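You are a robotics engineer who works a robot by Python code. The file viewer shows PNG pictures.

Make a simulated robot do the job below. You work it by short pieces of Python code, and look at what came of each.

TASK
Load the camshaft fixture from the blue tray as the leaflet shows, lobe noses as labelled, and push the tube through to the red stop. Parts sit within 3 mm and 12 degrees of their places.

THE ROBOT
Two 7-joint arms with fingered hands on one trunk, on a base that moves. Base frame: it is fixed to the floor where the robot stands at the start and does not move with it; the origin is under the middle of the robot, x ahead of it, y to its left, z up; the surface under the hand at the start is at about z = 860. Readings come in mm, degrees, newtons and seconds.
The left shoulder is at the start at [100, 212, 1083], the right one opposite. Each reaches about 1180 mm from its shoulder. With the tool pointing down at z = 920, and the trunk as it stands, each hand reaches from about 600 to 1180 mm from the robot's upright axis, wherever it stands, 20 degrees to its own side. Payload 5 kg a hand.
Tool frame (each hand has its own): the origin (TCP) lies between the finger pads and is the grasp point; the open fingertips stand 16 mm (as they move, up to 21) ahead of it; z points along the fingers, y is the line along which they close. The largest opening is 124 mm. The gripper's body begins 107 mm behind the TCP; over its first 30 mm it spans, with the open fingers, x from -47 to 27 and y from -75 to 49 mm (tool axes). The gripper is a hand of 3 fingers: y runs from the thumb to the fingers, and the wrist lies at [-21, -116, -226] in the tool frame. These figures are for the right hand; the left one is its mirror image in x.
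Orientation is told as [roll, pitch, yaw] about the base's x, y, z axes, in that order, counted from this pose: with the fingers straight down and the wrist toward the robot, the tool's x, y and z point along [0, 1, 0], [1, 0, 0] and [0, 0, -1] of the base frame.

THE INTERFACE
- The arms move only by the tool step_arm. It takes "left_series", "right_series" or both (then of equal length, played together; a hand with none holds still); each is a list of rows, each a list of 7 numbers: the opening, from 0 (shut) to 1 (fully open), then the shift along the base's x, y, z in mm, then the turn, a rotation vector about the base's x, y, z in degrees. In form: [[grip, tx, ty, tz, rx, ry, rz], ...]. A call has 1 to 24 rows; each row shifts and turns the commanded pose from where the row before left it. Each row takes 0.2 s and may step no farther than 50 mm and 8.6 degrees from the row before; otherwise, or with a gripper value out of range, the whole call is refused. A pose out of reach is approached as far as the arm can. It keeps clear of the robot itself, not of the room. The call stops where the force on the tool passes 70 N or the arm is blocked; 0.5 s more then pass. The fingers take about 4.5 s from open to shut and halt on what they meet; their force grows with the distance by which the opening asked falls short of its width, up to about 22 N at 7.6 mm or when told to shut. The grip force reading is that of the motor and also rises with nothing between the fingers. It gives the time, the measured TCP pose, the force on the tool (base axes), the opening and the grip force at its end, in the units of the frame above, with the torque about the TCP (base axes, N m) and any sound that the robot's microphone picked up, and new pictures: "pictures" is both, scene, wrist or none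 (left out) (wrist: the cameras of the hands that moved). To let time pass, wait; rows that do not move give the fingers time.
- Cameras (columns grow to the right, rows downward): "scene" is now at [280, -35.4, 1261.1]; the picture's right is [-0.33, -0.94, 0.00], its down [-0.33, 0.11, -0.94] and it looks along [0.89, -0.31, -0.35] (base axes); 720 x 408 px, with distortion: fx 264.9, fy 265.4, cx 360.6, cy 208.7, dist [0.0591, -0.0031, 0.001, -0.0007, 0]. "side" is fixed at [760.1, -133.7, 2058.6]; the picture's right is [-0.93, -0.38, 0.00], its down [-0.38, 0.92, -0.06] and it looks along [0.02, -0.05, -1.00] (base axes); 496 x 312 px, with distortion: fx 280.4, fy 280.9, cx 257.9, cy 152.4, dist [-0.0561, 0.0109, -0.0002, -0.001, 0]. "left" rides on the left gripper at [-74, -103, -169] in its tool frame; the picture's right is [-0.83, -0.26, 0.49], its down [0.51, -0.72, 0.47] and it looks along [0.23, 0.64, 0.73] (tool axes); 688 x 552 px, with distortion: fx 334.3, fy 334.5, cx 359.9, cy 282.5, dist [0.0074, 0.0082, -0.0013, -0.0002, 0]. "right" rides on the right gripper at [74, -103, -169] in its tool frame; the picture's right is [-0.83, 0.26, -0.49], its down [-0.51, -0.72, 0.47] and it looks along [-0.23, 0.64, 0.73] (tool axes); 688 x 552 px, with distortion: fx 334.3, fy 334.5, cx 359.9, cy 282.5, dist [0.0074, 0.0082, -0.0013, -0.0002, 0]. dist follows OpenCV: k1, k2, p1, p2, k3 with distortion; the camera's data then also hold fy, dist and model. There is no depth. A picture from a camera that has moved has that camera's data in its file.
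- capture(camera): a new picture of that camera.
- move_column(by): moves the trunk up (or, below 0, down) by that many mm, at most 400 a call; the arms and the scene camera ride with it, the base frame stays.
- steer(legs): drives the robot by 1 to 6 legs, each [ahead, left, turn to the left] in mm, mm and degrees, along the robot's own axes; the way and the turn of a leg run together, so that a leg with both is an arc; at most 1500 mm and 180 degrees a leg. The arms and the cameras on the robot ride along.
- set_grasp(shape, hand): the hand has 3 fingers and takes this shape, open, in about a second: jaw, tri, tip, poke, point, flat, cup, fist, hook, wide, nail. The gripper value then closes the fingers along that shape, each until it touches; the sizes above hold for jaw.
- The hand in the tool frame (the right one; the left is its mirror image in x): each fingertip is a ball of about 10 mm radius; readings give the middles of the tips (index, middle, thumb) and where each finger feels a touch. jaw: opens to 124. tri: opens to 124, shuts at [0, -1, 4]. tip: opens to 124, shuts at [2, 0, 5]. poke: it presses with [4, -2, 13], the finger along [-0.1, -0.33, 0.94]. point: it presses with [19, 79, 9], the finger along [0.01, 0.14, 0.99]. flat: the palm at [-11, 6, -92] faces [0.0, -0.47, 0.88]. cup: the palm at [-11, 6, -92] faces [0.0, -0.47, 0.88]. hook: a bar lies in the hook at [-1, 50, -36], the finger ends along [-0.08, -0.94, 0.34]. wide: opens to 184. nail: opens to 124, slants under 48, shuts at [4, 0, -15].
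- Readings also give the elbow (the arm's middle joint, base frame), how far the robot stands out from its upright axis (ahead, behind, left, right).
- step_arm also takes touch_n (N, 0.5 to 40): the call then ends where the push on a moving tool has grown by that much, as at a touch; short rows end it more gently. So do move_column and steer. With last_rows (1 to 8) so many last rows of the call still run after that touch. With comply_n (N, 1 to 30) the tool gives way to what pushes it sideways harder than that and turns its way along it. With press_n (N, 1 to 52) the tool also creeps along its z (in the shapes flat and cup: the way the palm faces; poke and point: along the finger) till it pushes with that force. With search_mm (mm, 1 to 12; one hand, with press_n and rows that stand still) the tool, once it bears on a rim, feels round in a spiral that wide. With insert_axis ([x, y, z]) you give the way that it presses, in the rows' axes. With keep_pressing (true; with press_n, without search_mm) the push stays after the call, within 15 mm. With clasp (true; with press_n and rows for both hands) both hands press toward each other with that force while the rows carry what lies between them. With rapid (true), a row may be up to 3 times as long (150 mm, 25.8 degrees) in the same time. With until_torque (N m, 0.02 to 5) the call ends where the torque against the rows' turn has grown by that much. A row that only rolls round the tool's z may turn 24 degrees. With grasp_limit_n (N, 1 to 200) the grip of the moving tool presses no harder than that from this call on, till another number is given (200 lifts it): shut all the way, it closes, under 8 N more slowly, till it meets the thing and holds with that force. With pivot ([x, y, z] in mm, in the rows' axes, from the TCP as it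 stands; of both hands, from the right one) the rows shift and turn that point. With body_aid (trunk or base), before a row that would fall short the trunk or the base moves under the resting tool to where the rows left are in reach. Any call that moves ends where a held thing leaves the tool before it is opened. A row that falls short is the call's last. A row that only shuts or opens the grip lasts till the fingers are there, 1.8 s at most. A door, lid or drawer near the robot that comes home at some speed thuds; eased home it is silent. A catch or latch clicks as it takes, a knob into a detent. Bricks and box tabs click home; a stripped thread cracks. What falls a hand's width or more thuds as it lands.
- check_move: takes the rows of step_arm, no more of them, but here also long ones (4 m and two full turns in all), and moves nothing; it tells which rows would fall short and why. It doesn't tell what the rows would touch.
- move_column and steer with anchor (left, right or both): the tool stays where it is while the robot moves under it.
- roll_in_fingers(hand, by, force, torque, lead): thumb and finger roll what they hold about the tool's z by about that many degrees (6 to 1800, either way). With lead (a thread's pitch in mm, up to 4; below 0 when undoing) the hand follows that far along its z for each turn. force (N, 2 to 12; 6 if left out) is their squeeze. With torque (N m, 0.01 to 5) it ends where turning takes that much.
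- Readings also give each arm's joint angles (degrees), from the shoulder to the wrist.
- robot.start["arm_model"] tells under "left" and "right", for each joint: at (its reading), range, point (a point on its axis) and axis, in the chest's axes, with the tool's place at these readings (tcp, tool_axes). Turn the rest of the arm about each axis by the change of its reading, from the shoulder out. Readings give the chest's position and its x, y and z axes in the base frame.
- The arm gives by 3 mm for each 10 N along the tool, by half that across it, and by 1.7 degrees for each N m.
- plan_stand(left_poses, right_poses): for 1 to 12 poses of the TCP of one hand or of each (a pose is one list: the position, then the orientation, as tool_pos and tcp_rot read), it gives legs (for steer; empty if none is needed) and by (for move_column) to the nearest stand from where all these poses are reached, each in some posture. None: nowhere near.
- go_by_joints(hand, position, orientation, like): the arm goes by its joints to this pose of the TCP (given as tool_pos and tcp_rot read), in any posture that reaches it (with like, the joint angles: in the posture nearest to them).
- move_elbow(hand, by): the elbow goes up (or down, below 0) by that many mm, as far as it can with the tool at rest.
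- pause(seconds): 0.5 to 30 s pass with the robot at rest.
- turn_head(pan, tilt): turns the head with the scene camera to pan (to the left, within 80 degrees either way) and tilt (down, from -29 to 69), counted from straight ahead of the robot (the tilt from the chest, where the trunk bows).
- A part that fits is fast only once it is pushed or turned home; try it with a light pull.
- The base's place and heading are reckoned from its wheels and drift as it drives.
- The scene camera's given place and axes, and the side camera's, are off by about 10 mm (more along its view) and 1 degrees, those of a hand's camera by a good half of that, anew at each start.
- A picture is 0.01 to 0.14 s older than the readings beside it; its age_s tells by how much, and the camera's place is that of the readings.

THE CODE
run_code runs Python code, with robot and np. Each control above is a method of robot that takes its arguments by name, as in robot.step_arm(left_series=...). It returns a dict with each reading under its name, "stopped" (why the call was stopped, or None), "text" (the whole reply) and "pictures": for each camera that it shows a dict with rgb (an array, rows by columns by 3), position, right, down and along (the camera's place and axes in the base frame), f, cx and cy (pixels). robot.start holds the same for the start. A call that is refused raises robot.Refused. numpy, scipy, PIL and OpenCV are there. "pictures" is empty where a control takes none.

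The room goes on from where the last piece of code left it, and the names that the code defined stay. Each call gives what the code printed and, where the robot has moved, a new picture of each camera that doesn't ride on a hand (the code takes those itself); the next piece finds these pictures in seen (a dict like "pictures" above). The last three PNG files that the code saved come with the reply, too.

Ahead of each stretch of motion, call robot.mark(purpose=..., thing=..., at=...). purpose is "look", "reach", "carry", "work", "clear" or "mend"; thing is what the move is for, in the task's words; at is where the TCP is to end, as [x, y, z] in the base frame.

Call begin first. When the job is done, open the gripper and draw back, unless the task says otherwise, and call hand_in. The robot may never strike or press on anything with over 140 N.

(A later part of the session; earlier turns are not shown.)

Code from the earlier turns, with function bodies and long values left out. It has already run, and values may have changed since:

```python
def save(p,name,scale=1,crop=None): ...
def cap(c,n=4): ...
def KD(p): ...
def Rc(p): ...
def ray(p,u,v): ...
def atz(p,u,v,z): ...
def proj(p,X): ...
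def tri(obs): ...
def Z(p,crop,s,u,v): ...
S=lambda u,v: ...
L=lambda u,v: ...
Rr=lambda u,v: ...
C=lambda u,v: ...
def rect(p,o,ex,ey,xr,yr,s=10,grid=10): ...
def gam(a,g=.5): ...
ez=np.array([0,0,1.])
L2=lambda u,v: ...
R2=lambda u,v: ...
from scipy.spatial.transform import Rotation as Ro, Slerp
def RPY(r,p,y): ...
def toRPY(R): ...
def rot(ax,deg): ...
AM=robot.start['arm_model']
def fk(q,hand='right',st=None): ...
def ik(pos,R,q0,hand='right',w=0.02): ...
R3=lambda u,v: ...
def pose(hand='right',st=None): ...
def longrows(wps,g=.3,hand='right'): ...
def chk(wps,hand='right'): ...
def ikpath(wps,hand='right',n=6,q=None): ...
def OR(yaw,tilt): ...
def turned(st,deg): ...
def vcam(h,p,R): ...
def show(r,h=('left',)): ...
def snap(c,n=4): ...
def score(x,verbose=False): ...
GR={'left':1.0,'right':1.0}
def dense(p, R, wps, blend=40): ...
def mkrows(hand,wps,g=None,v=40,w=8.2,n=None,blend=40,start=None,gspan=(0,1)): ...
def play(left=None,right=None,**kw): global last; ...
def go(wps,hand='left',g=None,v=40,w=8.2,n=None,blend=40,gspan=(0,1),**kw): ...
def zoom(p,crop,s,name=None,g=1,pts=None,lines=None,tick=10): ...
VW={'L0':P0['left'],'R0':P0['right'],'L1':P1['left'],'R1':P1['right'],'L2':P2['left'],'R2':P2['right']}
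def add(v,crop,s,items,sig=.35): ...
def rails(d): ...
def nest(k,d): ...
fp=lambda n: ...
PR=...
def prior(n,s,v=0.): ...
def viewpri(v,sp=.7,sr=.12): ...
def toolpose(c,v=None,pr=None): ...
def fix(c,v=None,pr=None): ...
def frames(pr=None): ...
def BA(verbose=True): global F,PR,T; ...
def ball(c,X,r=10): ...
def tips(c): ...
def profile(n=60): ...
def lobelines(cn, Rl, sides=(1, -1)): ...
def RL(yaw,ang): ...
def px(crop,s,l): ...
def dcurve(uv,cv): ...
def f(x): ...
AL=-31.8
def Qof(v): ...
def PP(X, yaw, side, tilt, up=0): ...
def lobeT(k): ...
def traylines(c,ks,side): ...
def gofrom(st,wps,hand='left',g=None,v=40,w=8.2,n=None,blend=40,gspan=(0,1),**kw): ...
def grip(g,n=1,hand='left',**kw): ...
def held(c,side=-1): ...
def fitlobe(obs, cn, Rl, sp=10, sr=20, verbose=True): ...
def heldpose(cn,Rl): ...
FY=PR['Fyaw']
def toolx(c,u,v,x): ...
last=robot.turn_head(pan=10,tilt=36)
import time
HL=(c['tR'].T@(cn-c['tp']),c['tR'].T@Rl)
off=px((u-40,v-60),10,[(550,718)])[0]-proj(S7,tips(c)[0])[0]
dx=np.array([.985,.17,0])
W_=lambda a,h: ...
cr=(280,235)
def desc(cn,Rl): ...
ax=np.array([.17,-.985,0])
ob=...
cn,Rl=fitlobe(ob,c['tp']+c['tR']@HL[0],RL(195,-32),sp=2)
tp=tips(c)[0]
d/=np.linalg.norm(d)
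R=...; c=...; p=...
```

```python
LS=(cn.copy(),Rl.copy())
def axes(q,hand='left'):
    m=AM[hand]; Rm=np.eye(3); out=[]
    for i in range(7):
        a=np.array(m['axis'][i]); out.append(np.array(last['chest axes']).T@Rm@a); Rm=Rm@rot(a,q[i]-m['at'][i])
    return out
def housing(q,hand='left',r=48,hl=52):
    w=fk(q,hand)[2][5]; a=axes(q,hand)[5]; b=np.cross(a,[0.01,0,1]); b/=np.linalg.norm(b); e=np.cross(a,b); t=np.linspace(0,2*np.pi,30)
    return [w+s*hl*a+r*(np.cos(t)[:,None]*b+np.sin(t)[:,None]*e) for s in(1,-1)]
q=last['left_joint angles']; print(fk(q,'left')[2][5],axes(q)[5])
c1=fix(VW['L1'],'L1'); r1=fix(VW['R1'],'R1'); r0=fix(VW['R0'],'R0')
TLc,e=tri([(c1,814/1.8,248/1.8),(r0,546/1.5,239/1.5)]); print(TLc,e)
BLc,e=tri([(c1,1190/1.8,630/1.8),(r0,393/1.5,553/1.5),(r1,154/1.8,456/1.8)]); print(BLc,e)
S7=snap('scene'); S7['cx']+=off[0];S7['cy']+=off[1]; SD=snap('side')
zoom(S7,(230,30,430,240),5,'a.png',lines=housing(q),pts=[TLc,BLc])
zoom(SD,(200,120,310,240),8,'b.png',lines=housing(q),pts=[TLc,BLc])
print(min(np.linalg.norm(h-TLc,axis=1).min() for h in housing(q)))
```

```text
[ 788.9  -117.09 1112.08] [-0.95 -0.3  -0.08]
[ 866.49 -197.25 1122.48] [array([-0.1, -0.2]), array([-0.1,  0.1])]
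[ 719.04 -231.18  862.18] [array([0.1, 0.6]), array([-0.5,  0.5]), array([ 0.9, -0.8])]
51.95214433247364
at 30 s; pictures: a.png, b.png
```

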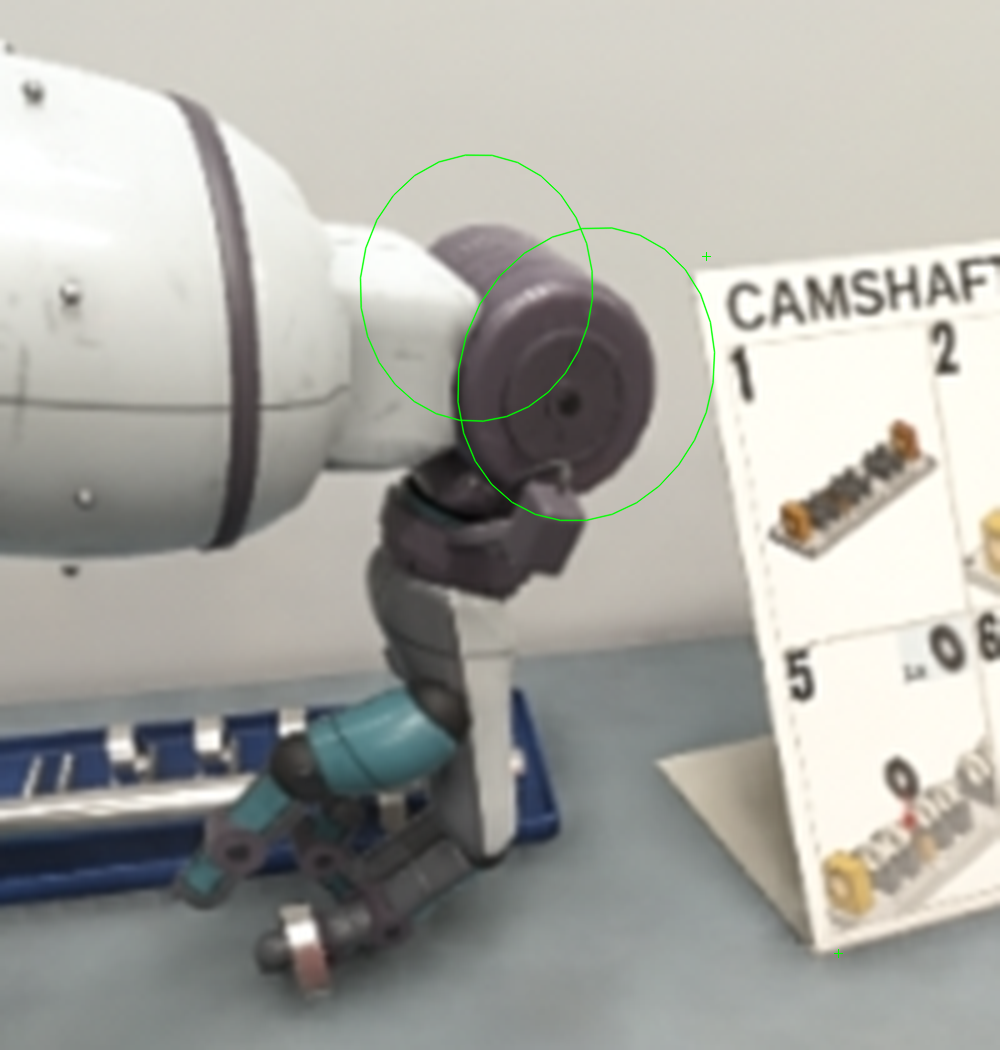

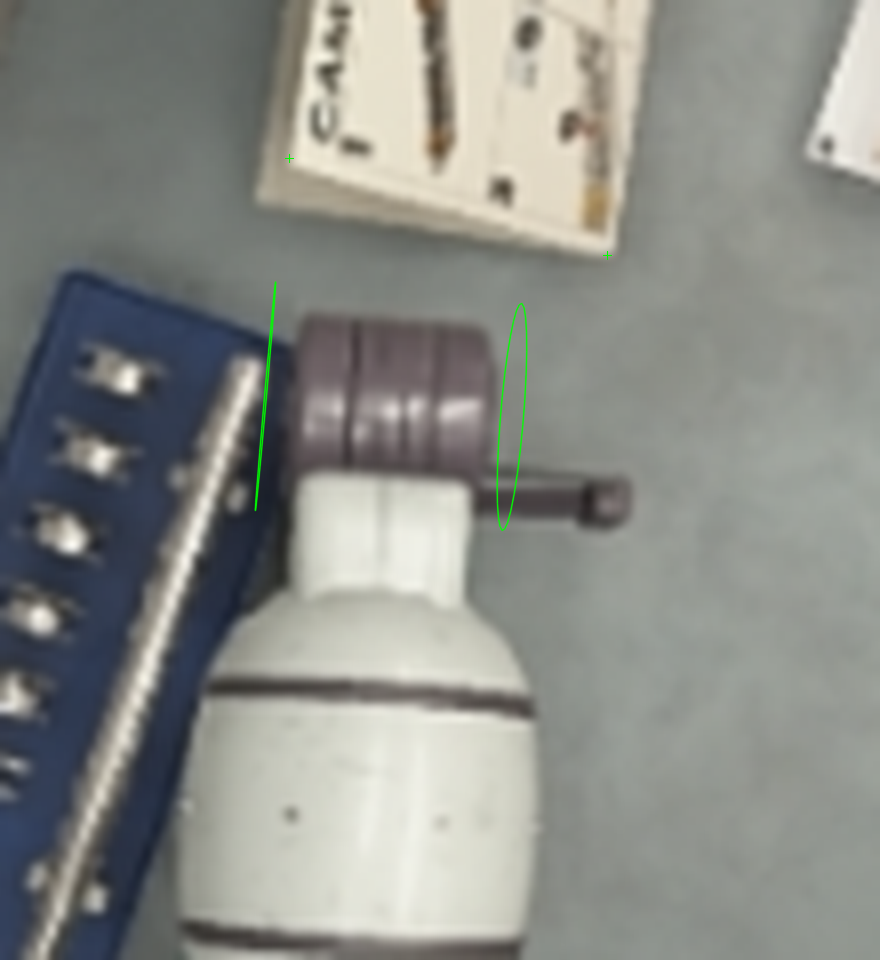

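```python
Q=Qof([-3,27,1.8]); M0=np.array([-2,-.7,4.8])
LS=(np.array([747.6,3.2,877.3]),RL(195.5,AL)); NP=np.array([15.6,0,6.4])
X=LS[0]+LS[1]@NP; print(X)
p,R=pose('left'); ti=np.array([-0.9,25.3,5.1]); t0=p+R@ti
R1=rot(dx,-7)@R; w1=(t0+33*d-R1@ti,R1)
pg,Rg=PP(X,15.5,-90,-52)
pre=(pg-Rg[:,2]*22+[0,0,6],Rg)
Rm=Slerp([0,1],Ro.from_matrix([R1,Rg]))(.45).as_matrix()
wm=(LS[0]+[-12,-3,38],Rm)
wps=[w1,wm,pre]; ikpath(wps+[(pg,Rg)],'left')
Pp,Rr_=dense(p,R,wps,[4,30])
pf=profile(); ring=np.concatenate([l[0] for l in lobelines(*LS)]+[l[0] for l in lobelines(*LS,(-1,1))])
for i in range(0,len(Pp),40):
    Rq=Rr_[i].as_matrix(); tt=[Pp[i]+Rq@np.array(t) for t in([-0.9,25.3,5.1],[1.3,-24.8,4.2],[-3,47,-38],[0,-36,-20])]
    print(i,[round(np.linalg.norm(ring-t,axis=1).min()) for t in tt],[round(t[2]) for t in tt])
```

```text
[731.57  -1.24 874.52]
[747. -10. 901.] [  6.  55. -67.] q [ 142.   39. -108.   93.   99.  -99.    0.] err 0.0 elbow [ 620.  286. 1182.]
[736.   0. 915.] [ 29.  26. -63.] q [ 146.   54. -105.  120.   74.  -81.    8.] err 0.0 elbow [ 569.  406. 1181.]
[712.  -5. 899.] [ 52.  -7. -74.] q [ 135.   72. -107.  143.   18.  -61.   26.] err 0.0 elbow [ 491.  516. 1100.]
[729.  -2. 879.] [ 52.  -7. -74.] q [ 133.   72. -108.  140.   15.  -58.   27.] err 0.0 elbow [ 492.  516. 1093.]
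0 [12, 38, 34, 50] [878, 922, 879, 943]
40 [12, 34, 40, 49] [878, 922, 880, 943]
80 [12, 31, 46, 48] [878, 921, 881, 943]
120 [12, 28, 52, 48] [878, 920, 882, 943]
160 [14, 25, 59, 48] [878, 920, 884, 942]
200 [18, 25, 63, 48] [878, 920, 885, 943]
240 [18, 26, 63, 50] [882, 920, 893, 944]
280 [16, 28, 62, 52] [886, 921, 900, 945]
320 [15, 30, 61, 54] [890, 922, 908, 946]
360 [15, 32, 62, 56] [894, 921, 914, 945]
400 [15, 32, 63, 56] [896, 920, 919, 943]
440 [17, 32, 64, 56] [898, 916, 924, 938]
480 [19, 30, 66, 55] [899, 911, 926, 932]
520 [21, 29, 69, 54] [898, 905, 927, 923]
560 [24, 28, 72, 53] [898, 900, 927, 915]
600 [28, 28, 75, 54] [898, 894, 925, 906]
at 30 s; pictures: none, as the robot has not moved
```

```python
pre=(pg+[-2,0,20],Rg); wm=(LS[0]+[-10,-11,38],Rm)
robot.mark(purpose='reach',thing='first lobe, by its nose',at=list(pg))
lr=mkrows('left',[w1],v=6)+mkrows('left',[wm,pre],v=10,w=7,start=w1,blend=30)
play(lr)
VW['L11']=snap('left'); c=fix(VW['L11']); print(tips(c),pre[0])
zoom(c,(320,285,480,445),8,'a.png',g=.9,lines=lobelines(*LS,(-1,1))+[ball(c,t,7.5) for t in tips(c)[::2]])
zoom(c,(320,285,480,445),8,'b.png',g=.9)
save(c,'c.png',1.5)
```

```text
t 35.2 stopped None base [0.6, -0.2, -20.4]
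left [727.1, -1.5, 900.2] [52.2, -7.2, -73.6] F [-0.6, 0.8, -0.1] T [0.0, 0.01, -0.01] open 27.5 gf 0.0 tips [[-0.9, 25.3, 5.1], [13.4, -4.9, -57.5], [1.3, -24.8, 4.2]] q [135.2, 71.8, -107.0, 141.2, 18.7, -59.5, 25.1] elbow [492.1, 517.9, 1100.3]
{"left joints allow a turn about the tool's z of": [230.0, -80.0]}
[array([737.72, -26.27, 898.5 ]), array([688.46,  -3.1 , 944.01]), array([724.16,  21.85, 894.49])] [727.16  -2.08 899.1 ]
at 35 s; pictures: scene, side, a.png, b.png, c.png
```

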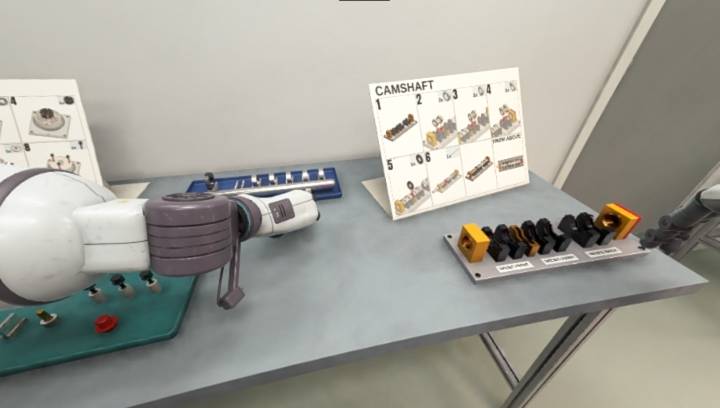

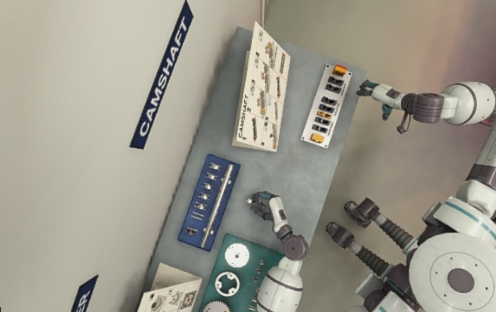

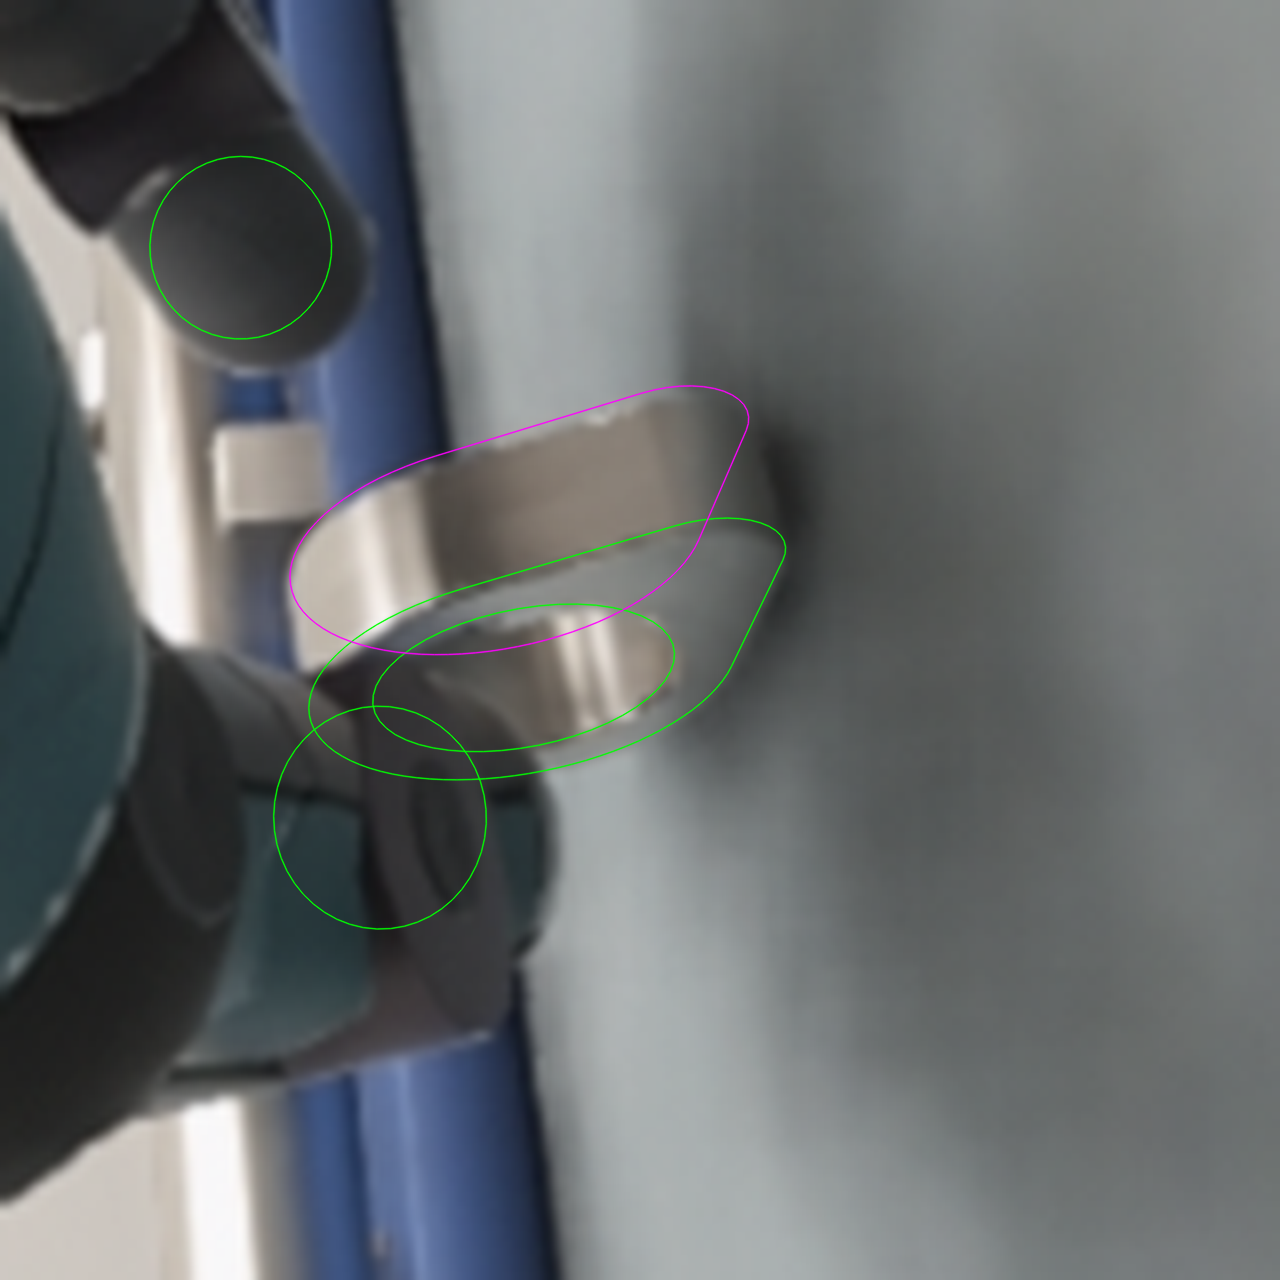

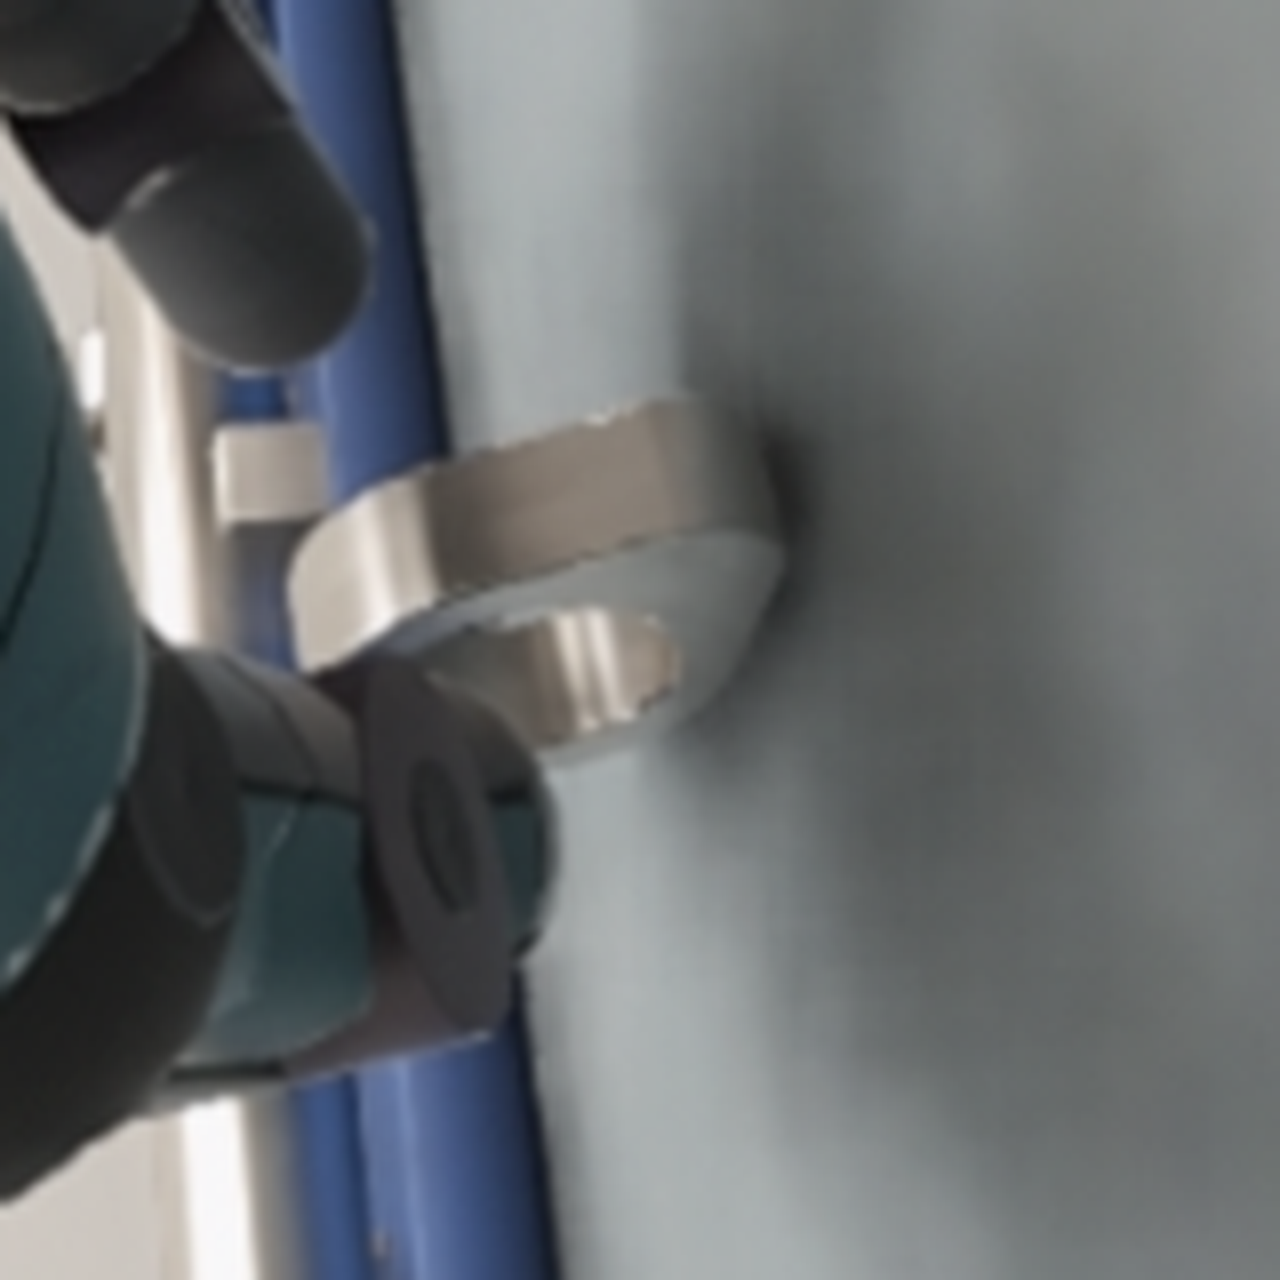

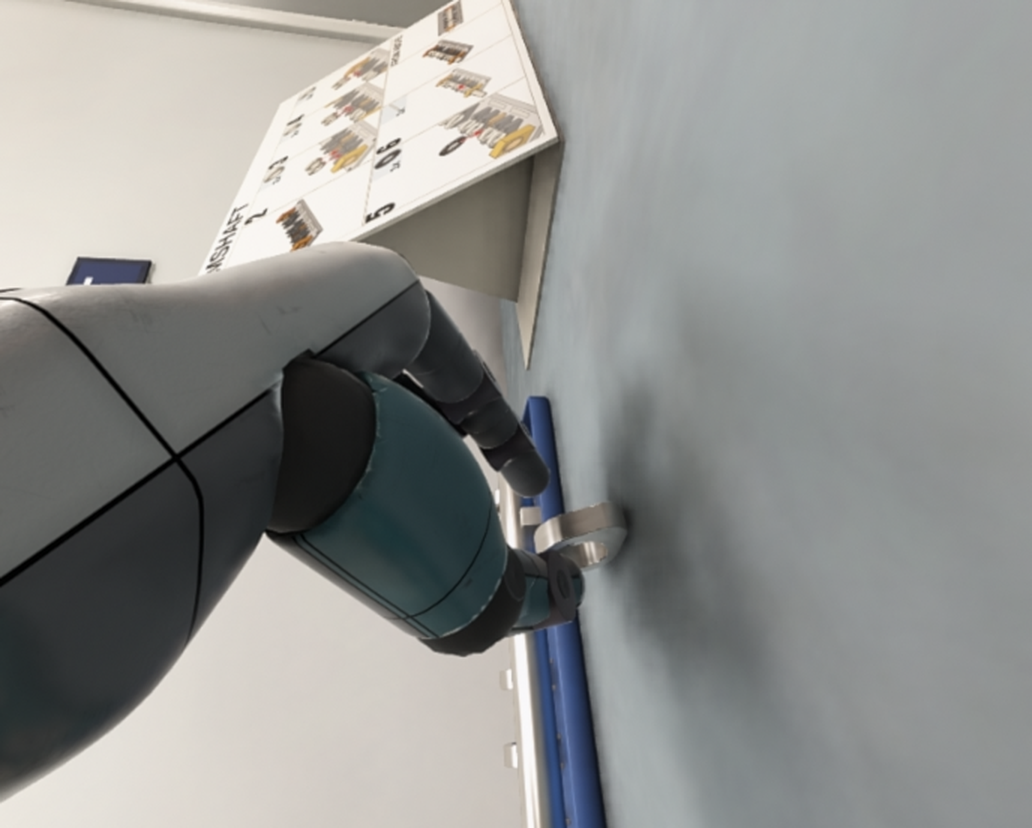

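```python
cr=(320,285); c10=fix(VW['L10'])
ob=[(c,'o',1,px(cr,8,[(292,560),(330,515),(390,480),(450,458),(550,430),(660,400),(700,394),(745,410)])),(c,'b',-1,px(cr,8,[(440,645),(500,627),(580,608),(650,615),(680,660),(640,712),(560,743)])),(c,'o',-1,px(cr,8,[(340,665),(400,622),(450,600),(560,568),(680,535),(730,528),(780,550),(760,605),(715,700),(620,755),(555,768)])),
(c10,'o',1,px((290,250),9,[(295,592),(360,583),(450,540),(530,470),(600,410),(670,320),(735,230),(735,200),(640,235),(540,285)])),(c10,'b',1,px((290,250),9,[(560,308),(590,320),(588,360),(297,515),(315,540)])),(c10,'o',-1,px((290,250),9,[(370,718),(440,715),(520,680),(620,610),(690,545),(770,430),(822,345)]))]
cn,Rl=fitlobe(ob,*LS,sp=2,sr=4); desc(cn,Rl)
yw=np.degrees(np.arctan2(-Rl[0,1],Rl[1,1]))+180
LS=(cn,RL(180+yw,AL)); X=LS[0]+LS[1]@NP; pg,Rg=PP(X,yw,-90,-52); print(pg)
gofrom((c['tp'],c['tR']),[(pg,Rg)],g=.15,v=8,touch_n=4)
VW['L12']=snap('left'); c=fix(VW['L12']); print([LS[1].T@(t-LS[0]) for t in tips(c)[::2]])
zoom(c,(320,295,440,405),10,'a.png',g=.8,lines=lobelines(*LS,(-1,1))+[ball(c,t,7.5) for t in tips(c)[::2]])
zoom(c,(320,295,440,405),10,'b.png',g=.8)
```

```text
d [ 0.45  0.25 -0.57  0.18 -1.75 -1.08] sd [0.11 0.07 0.11 0.3  0.81 0.23] res px 0.3207520928737625
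centre [748.05   3.45 876.73] yaw -165.5 lean -0.4 nose -30.1 lowest 859.1
[729.52  -1.49 878.54]
t 36.8 stopped None base [0.5, -0.1, -20.4]
left [728.9, -0.5, 877.9] [52.1, -7.0, -74.6] F [0.7, 0.3, -1.2] T [0.02, 0.02, 0.0] open 21.6 gf 0.7 tips [[-3.0, 15.5, 4.0], [13.0, -4.0, -58.7], [-1.6, -15.1, 2.2]] q [134.5, 72.1, -109.8, 140.3, 15.0, -57.0, 26.4] elbow [489.7, 518.0, 1095.0]
{"left joints allow a turn about the tool's z of": [230.0, -80.0]}
[array([15.74, 15.52,  7.62]), array([ 17.49, -15.1 ,   6.87])]
at 37 s; pictures: scene, side, a.png, b.png
```

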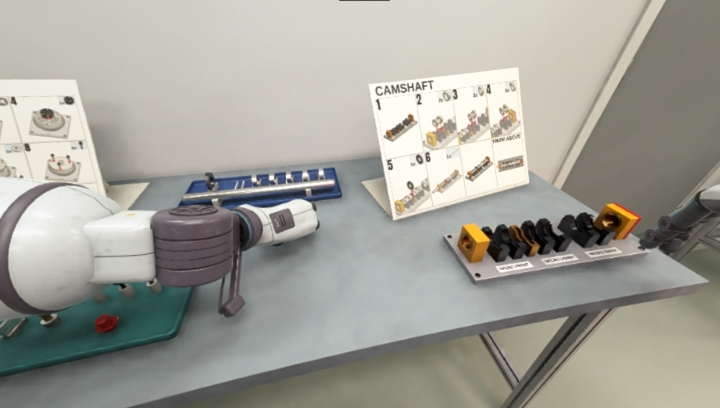

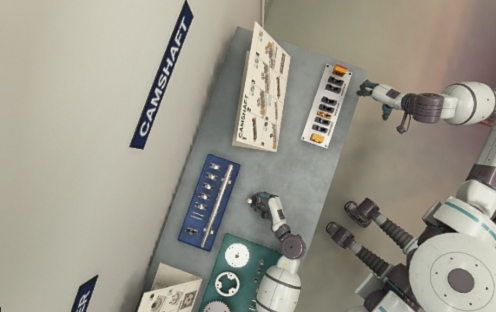

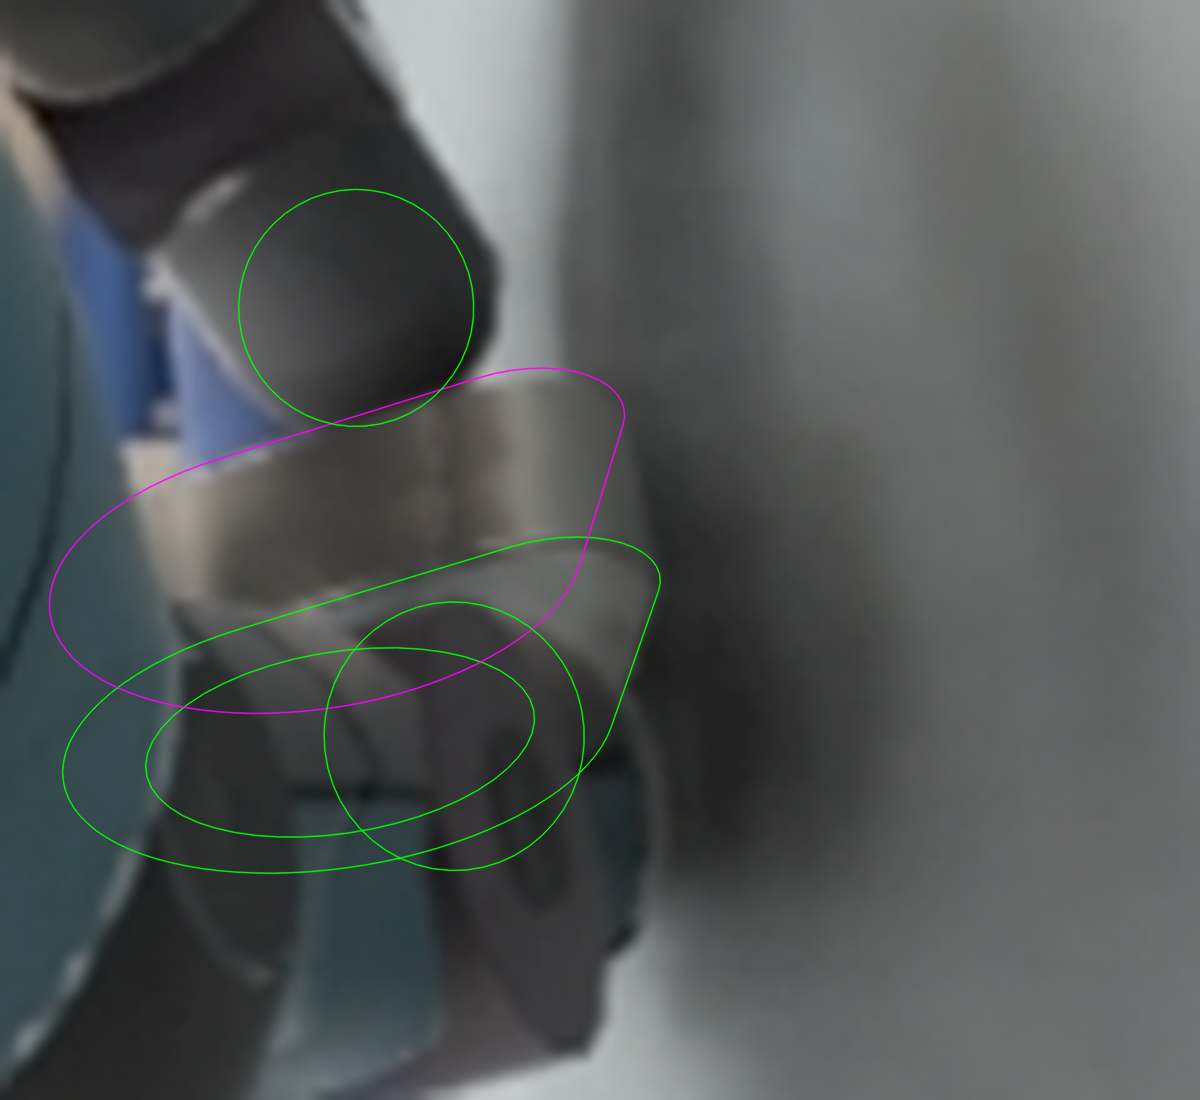

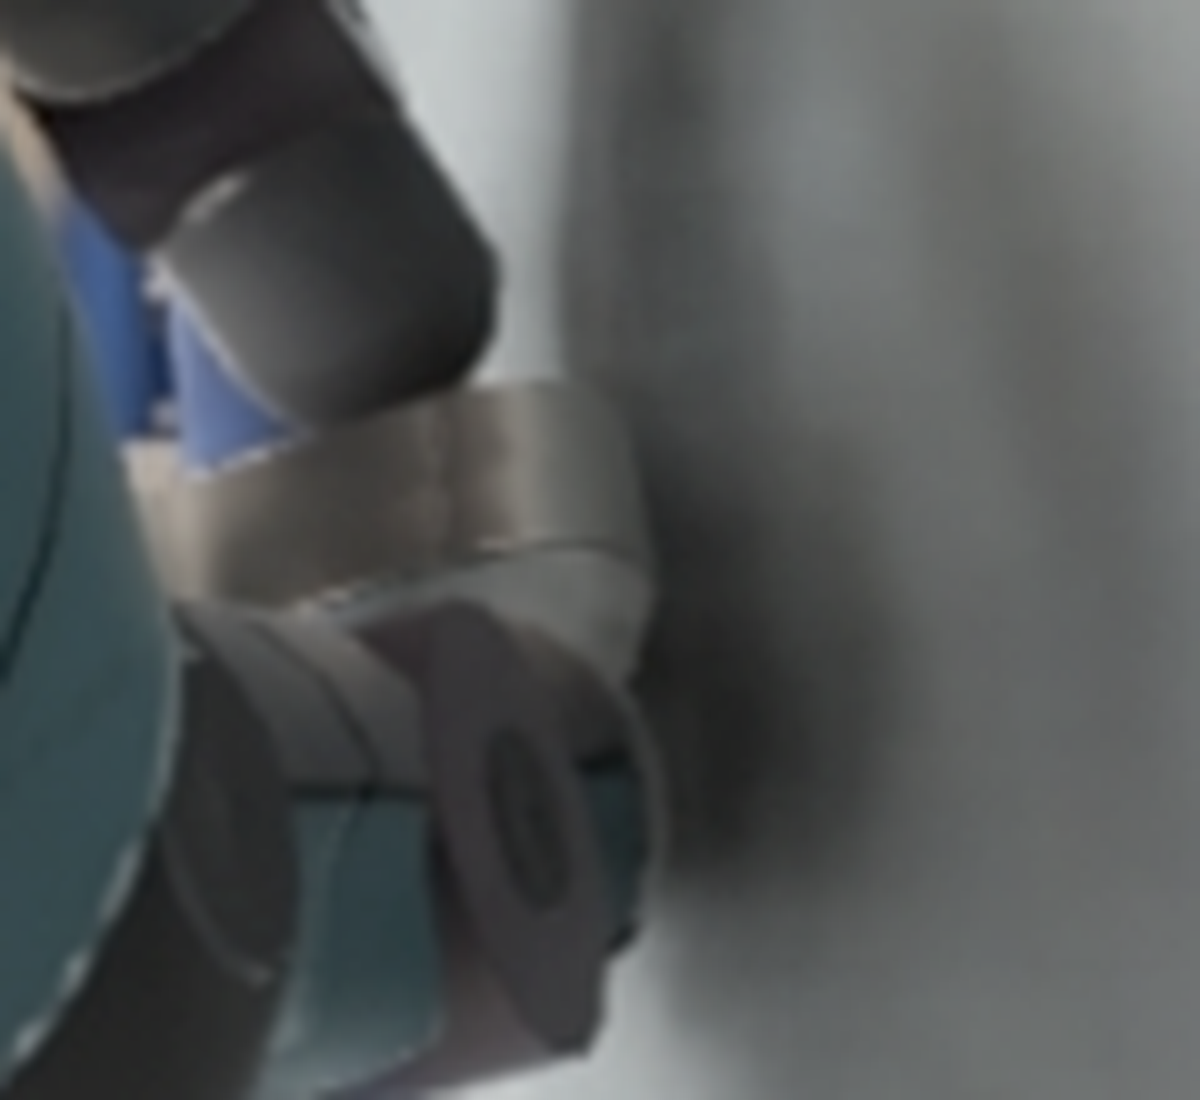

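```python
grip(.05,3,grasp_limit_n=200)
VW['L13']=snap('left'); c=fix(VW['L13'])
def inlobe(c,L_):
    print('tips',[L_[1].T@(t-L_[0]) for t in tips(c)[::2]],'touch',[L_[1].T@(c['tp']+c['tR']@np.array(t)-L_[0]) for t in c['st'].get('left_touch',[]) if t])
inlobe(c,LS)
zoom(c,(320,295,440,405),10,'a.png',g=.8,lines=lobelines(*LS,(-1,1))+[ball(c,t,10) for t in tips(c)[::2]])
```

```text
t 38.5 stopped None base [0.6, -0.1, -20.4]
left [729.3, -0.6, 877.6] [52.1, -7.0, -74.6] F [-0.6, 0.1, -0.7] T [0.01, 0.03, 0.01] open 8.5 gf 6.9 tips [[-3.4, 14.0, 5.2], [13.6, -3.7, -68.3], [0.0, -13.9, 2.4]] q [134.5, 72.0, -109.8, 140.3, 15.0, -57.1, 26.4] elbow [491.2, 514.8, 1094.9]
{'left_mean force': [0.22, -0.06, -0.01], 'left_touch': [[-2.0, 6.6, 4.8], None, [-1.6, -5.7, 4.0]], 'right_mean force': [-0.05, 0.02, 0.02], "left joints allow a turn about the tool's z of": [230.0, -80.0]}
tips [array([15.65, 14.32,  5.74]), array([ 15.67, -13.9 ,   6.88])] touch [array([15.07,  6.8 ,  5.89]), array([15.96, -5.5 ,  5.61])]
at 38 s; pictures: scene, side, a.png
```

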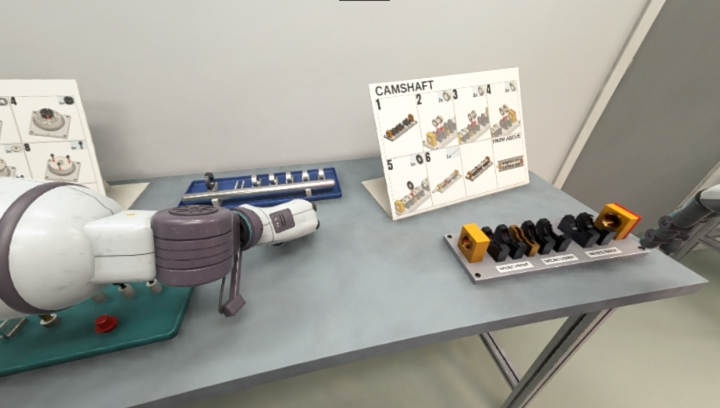

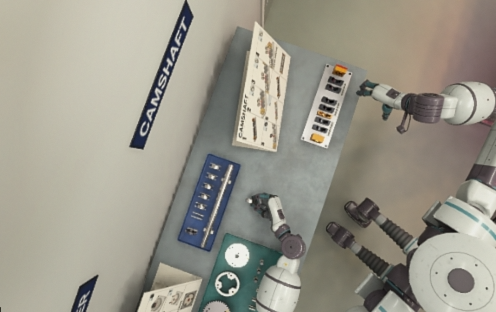

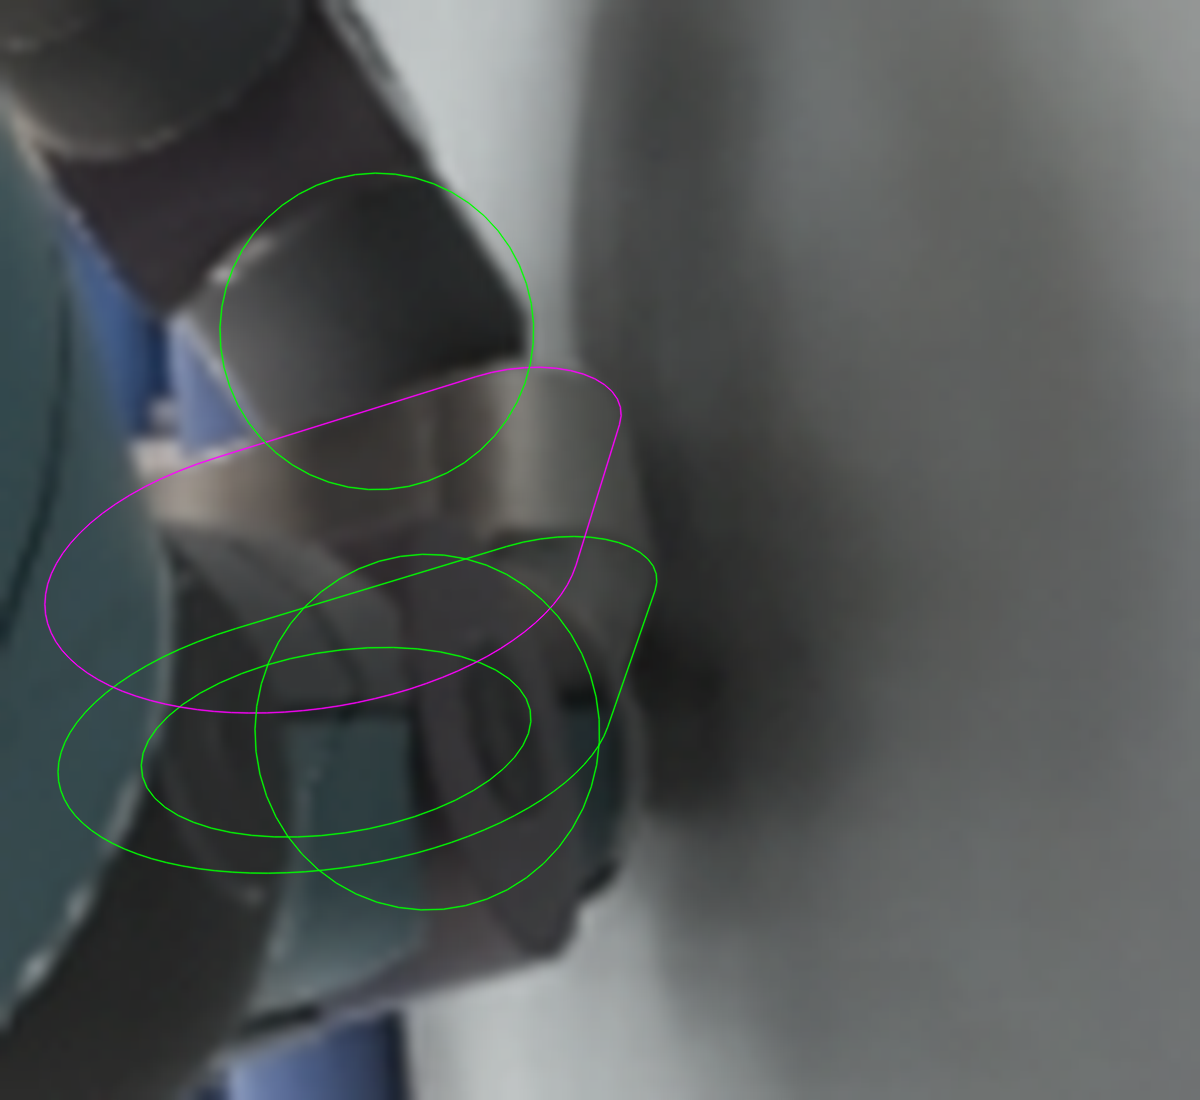

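```python
HL=(c['tR'].T@(LS[0]-c['tp']),c['tR'].T@LS[1])
robot.mark(purpose='carry',thing='lobe into the second NOSES FRONT nest',at=list(F(-10,PR['b2'],50)))
p,R=pose('left'); go([(p+[0,0,18],R)],v=6)
time.sleep(1)
VW['L14']=snap('left'); c=fix(VW['L14'])
zoom(c,(320,295,440,405),10,'a.png',g=.8,lines=held(c))
zoom(c,(320,295,440,405),10,'b.png',g=.8)
```

```text
t 40.2 stopped None base [0.5, -0.1, -20.4]
left [728.2, -0.6, 895.6] [52.1, -7.0, -74.6] F [0.5, 0.2, -0.6] T [0.01, 0.01, -0.02] open 6.8 gf 3.5 tips [[-3.4, 14.0, 5.2], [12.6, -3.3, -69.5], [-0.7, -14.3, 3.6]] q [136.0, 72.4, -108.5, 140.7, 18.3, -57.4, 24.6] elbow [490.0, 518.7, 1101.0]
{'left_touch': [[-2.4, 6.8, 5.7], None, [-1.0, -4.7, 4.4]], "left joints allow a turn about the tool's z of": [230.0, -80.0]}
at 40 s; pictures: scene, side, a.png, b.png
```

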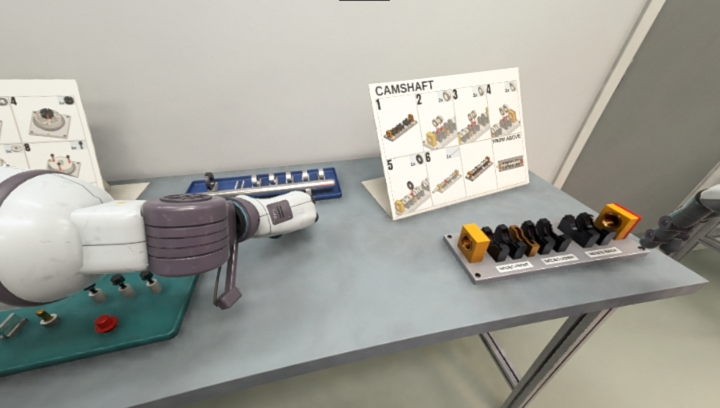

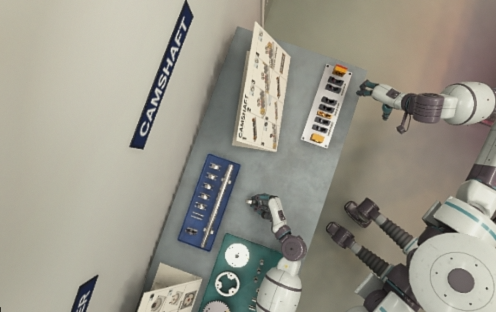

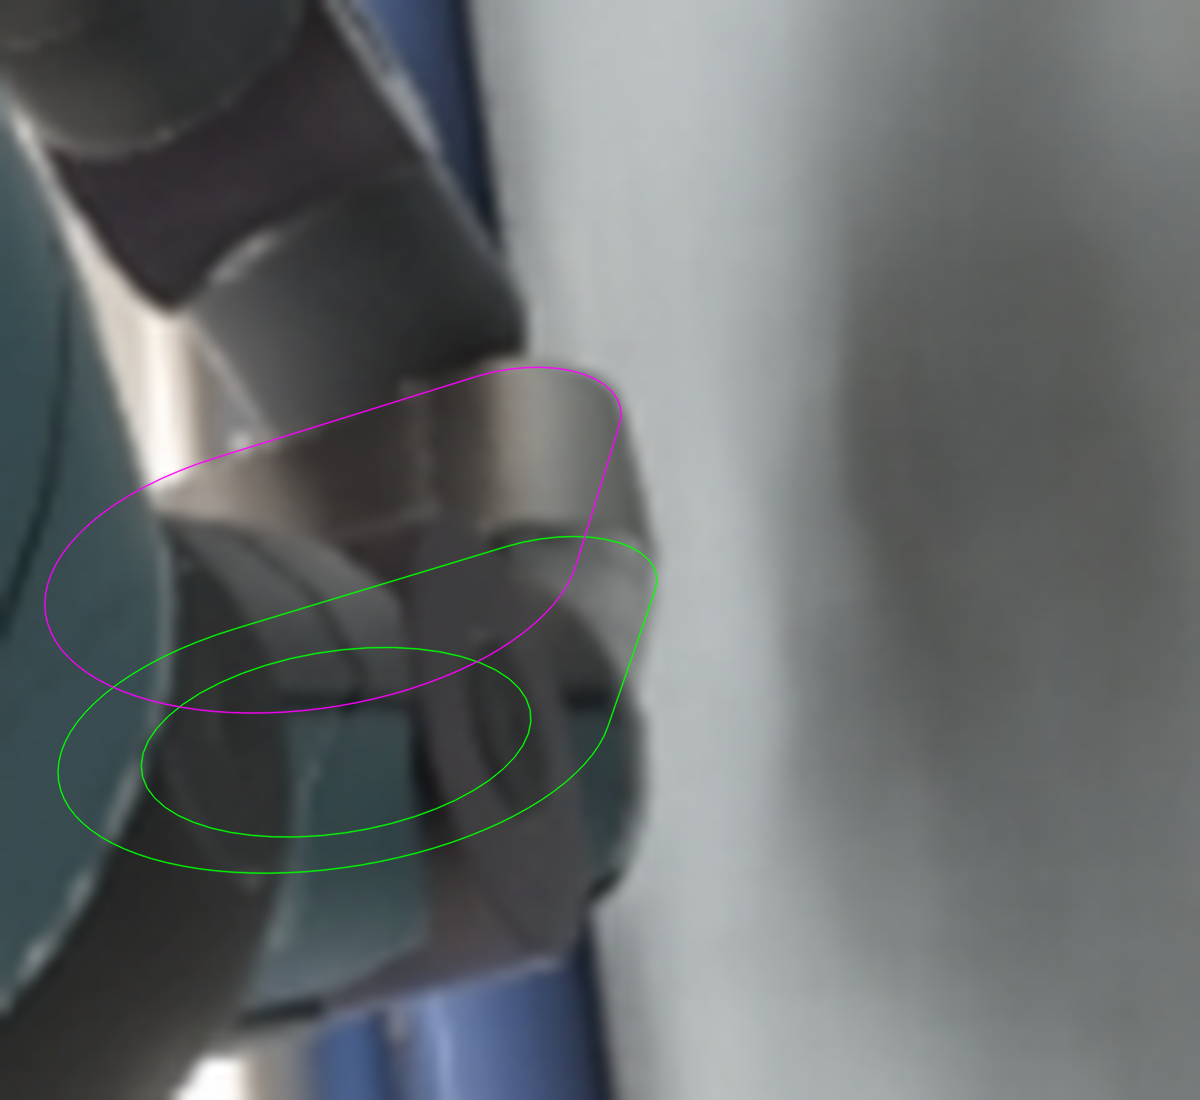

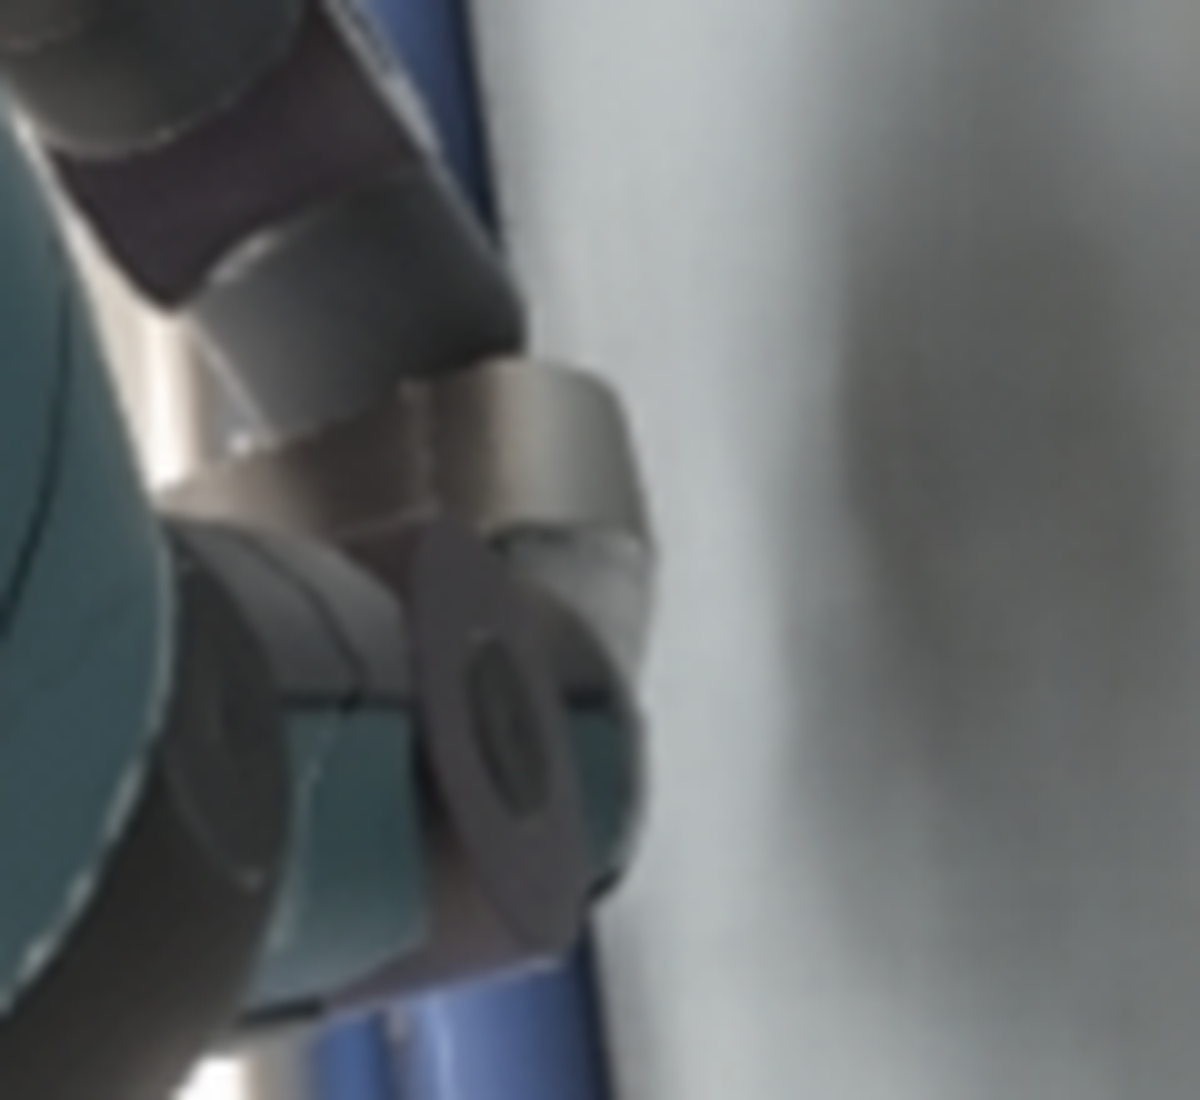

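```python
def NC(k,h=0,a=0,b=0): return F(a,(0 if k==1 else PR['b%s'%k])+b,PR['Ha']+h)
RF_=RL(180+PR['Fyaw'],32)
ph,Rh=heldpose(NC(2,32),RF_); print(ph,toRPY(Rh))
p,R=pose('left')
Rm=Slerp([0,1],Ro.from_matrix([R,Rh]))
wps=[(p+[-10,-30,60],Rm(.2).as_matrix()),(ph+[5,60,50],Rm(.95).as_matrix()),(ph,Rh)]
r=robot.check_move(left_series=longrows(wps,g=.02,hand='left')); print(r['text'])
if 'every row' in r['text']:
    GR['left']=.02
    go(wps,v=35,blend=50)
    VW['L15']=snap('left'); viewpri('L15'); c=fix(VW['L15']); RC=snap('right')
    save(c,'a.png',2); save(RC,'b.png',4,(0,0,330,260))
    zoom(c,(320,295,440,405),10,'c.png',g=.8,lines=held(c))
```

```text
[ 579.52 -420.12  954.63] [-11.82  -2.19 -80.83]
every row is in reach
left fingertips at the last pose, as now bent (base frame): [[579.0, -435.0, 951.0], [607.0, -410.0, 1020.0], [578.0, -407.0, 950.0]]
t 44.1 stopped None base [0.5, -0.1, -20.4]
left [581.5, -420.4, 954.5] [-11.9, -2.7, -80.4] F [-0.2, 0.0, 0.0] T [-0.02, -0.03, -0.01] open 6.7 gf 12.8 tips [[-3.4, 14.0, 5.2], [11.9, -2.8, -71.4], [0.2, -13.5, 2.7]] q [137.0, 23.6, -93.4, 99.9, 98.5, -48.0, 20.2] elbow [638.7, 157.2, 1163.2]
{'left_touch': [[-2.3, 6.9, 5.1], None, [-1.4, -5.0, 3.9]], "left joints allow a turn about the tool's z of": [170.0, -190.0]}
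at 44 s; pictures: scene, side, a.png, b.png, c.png
```

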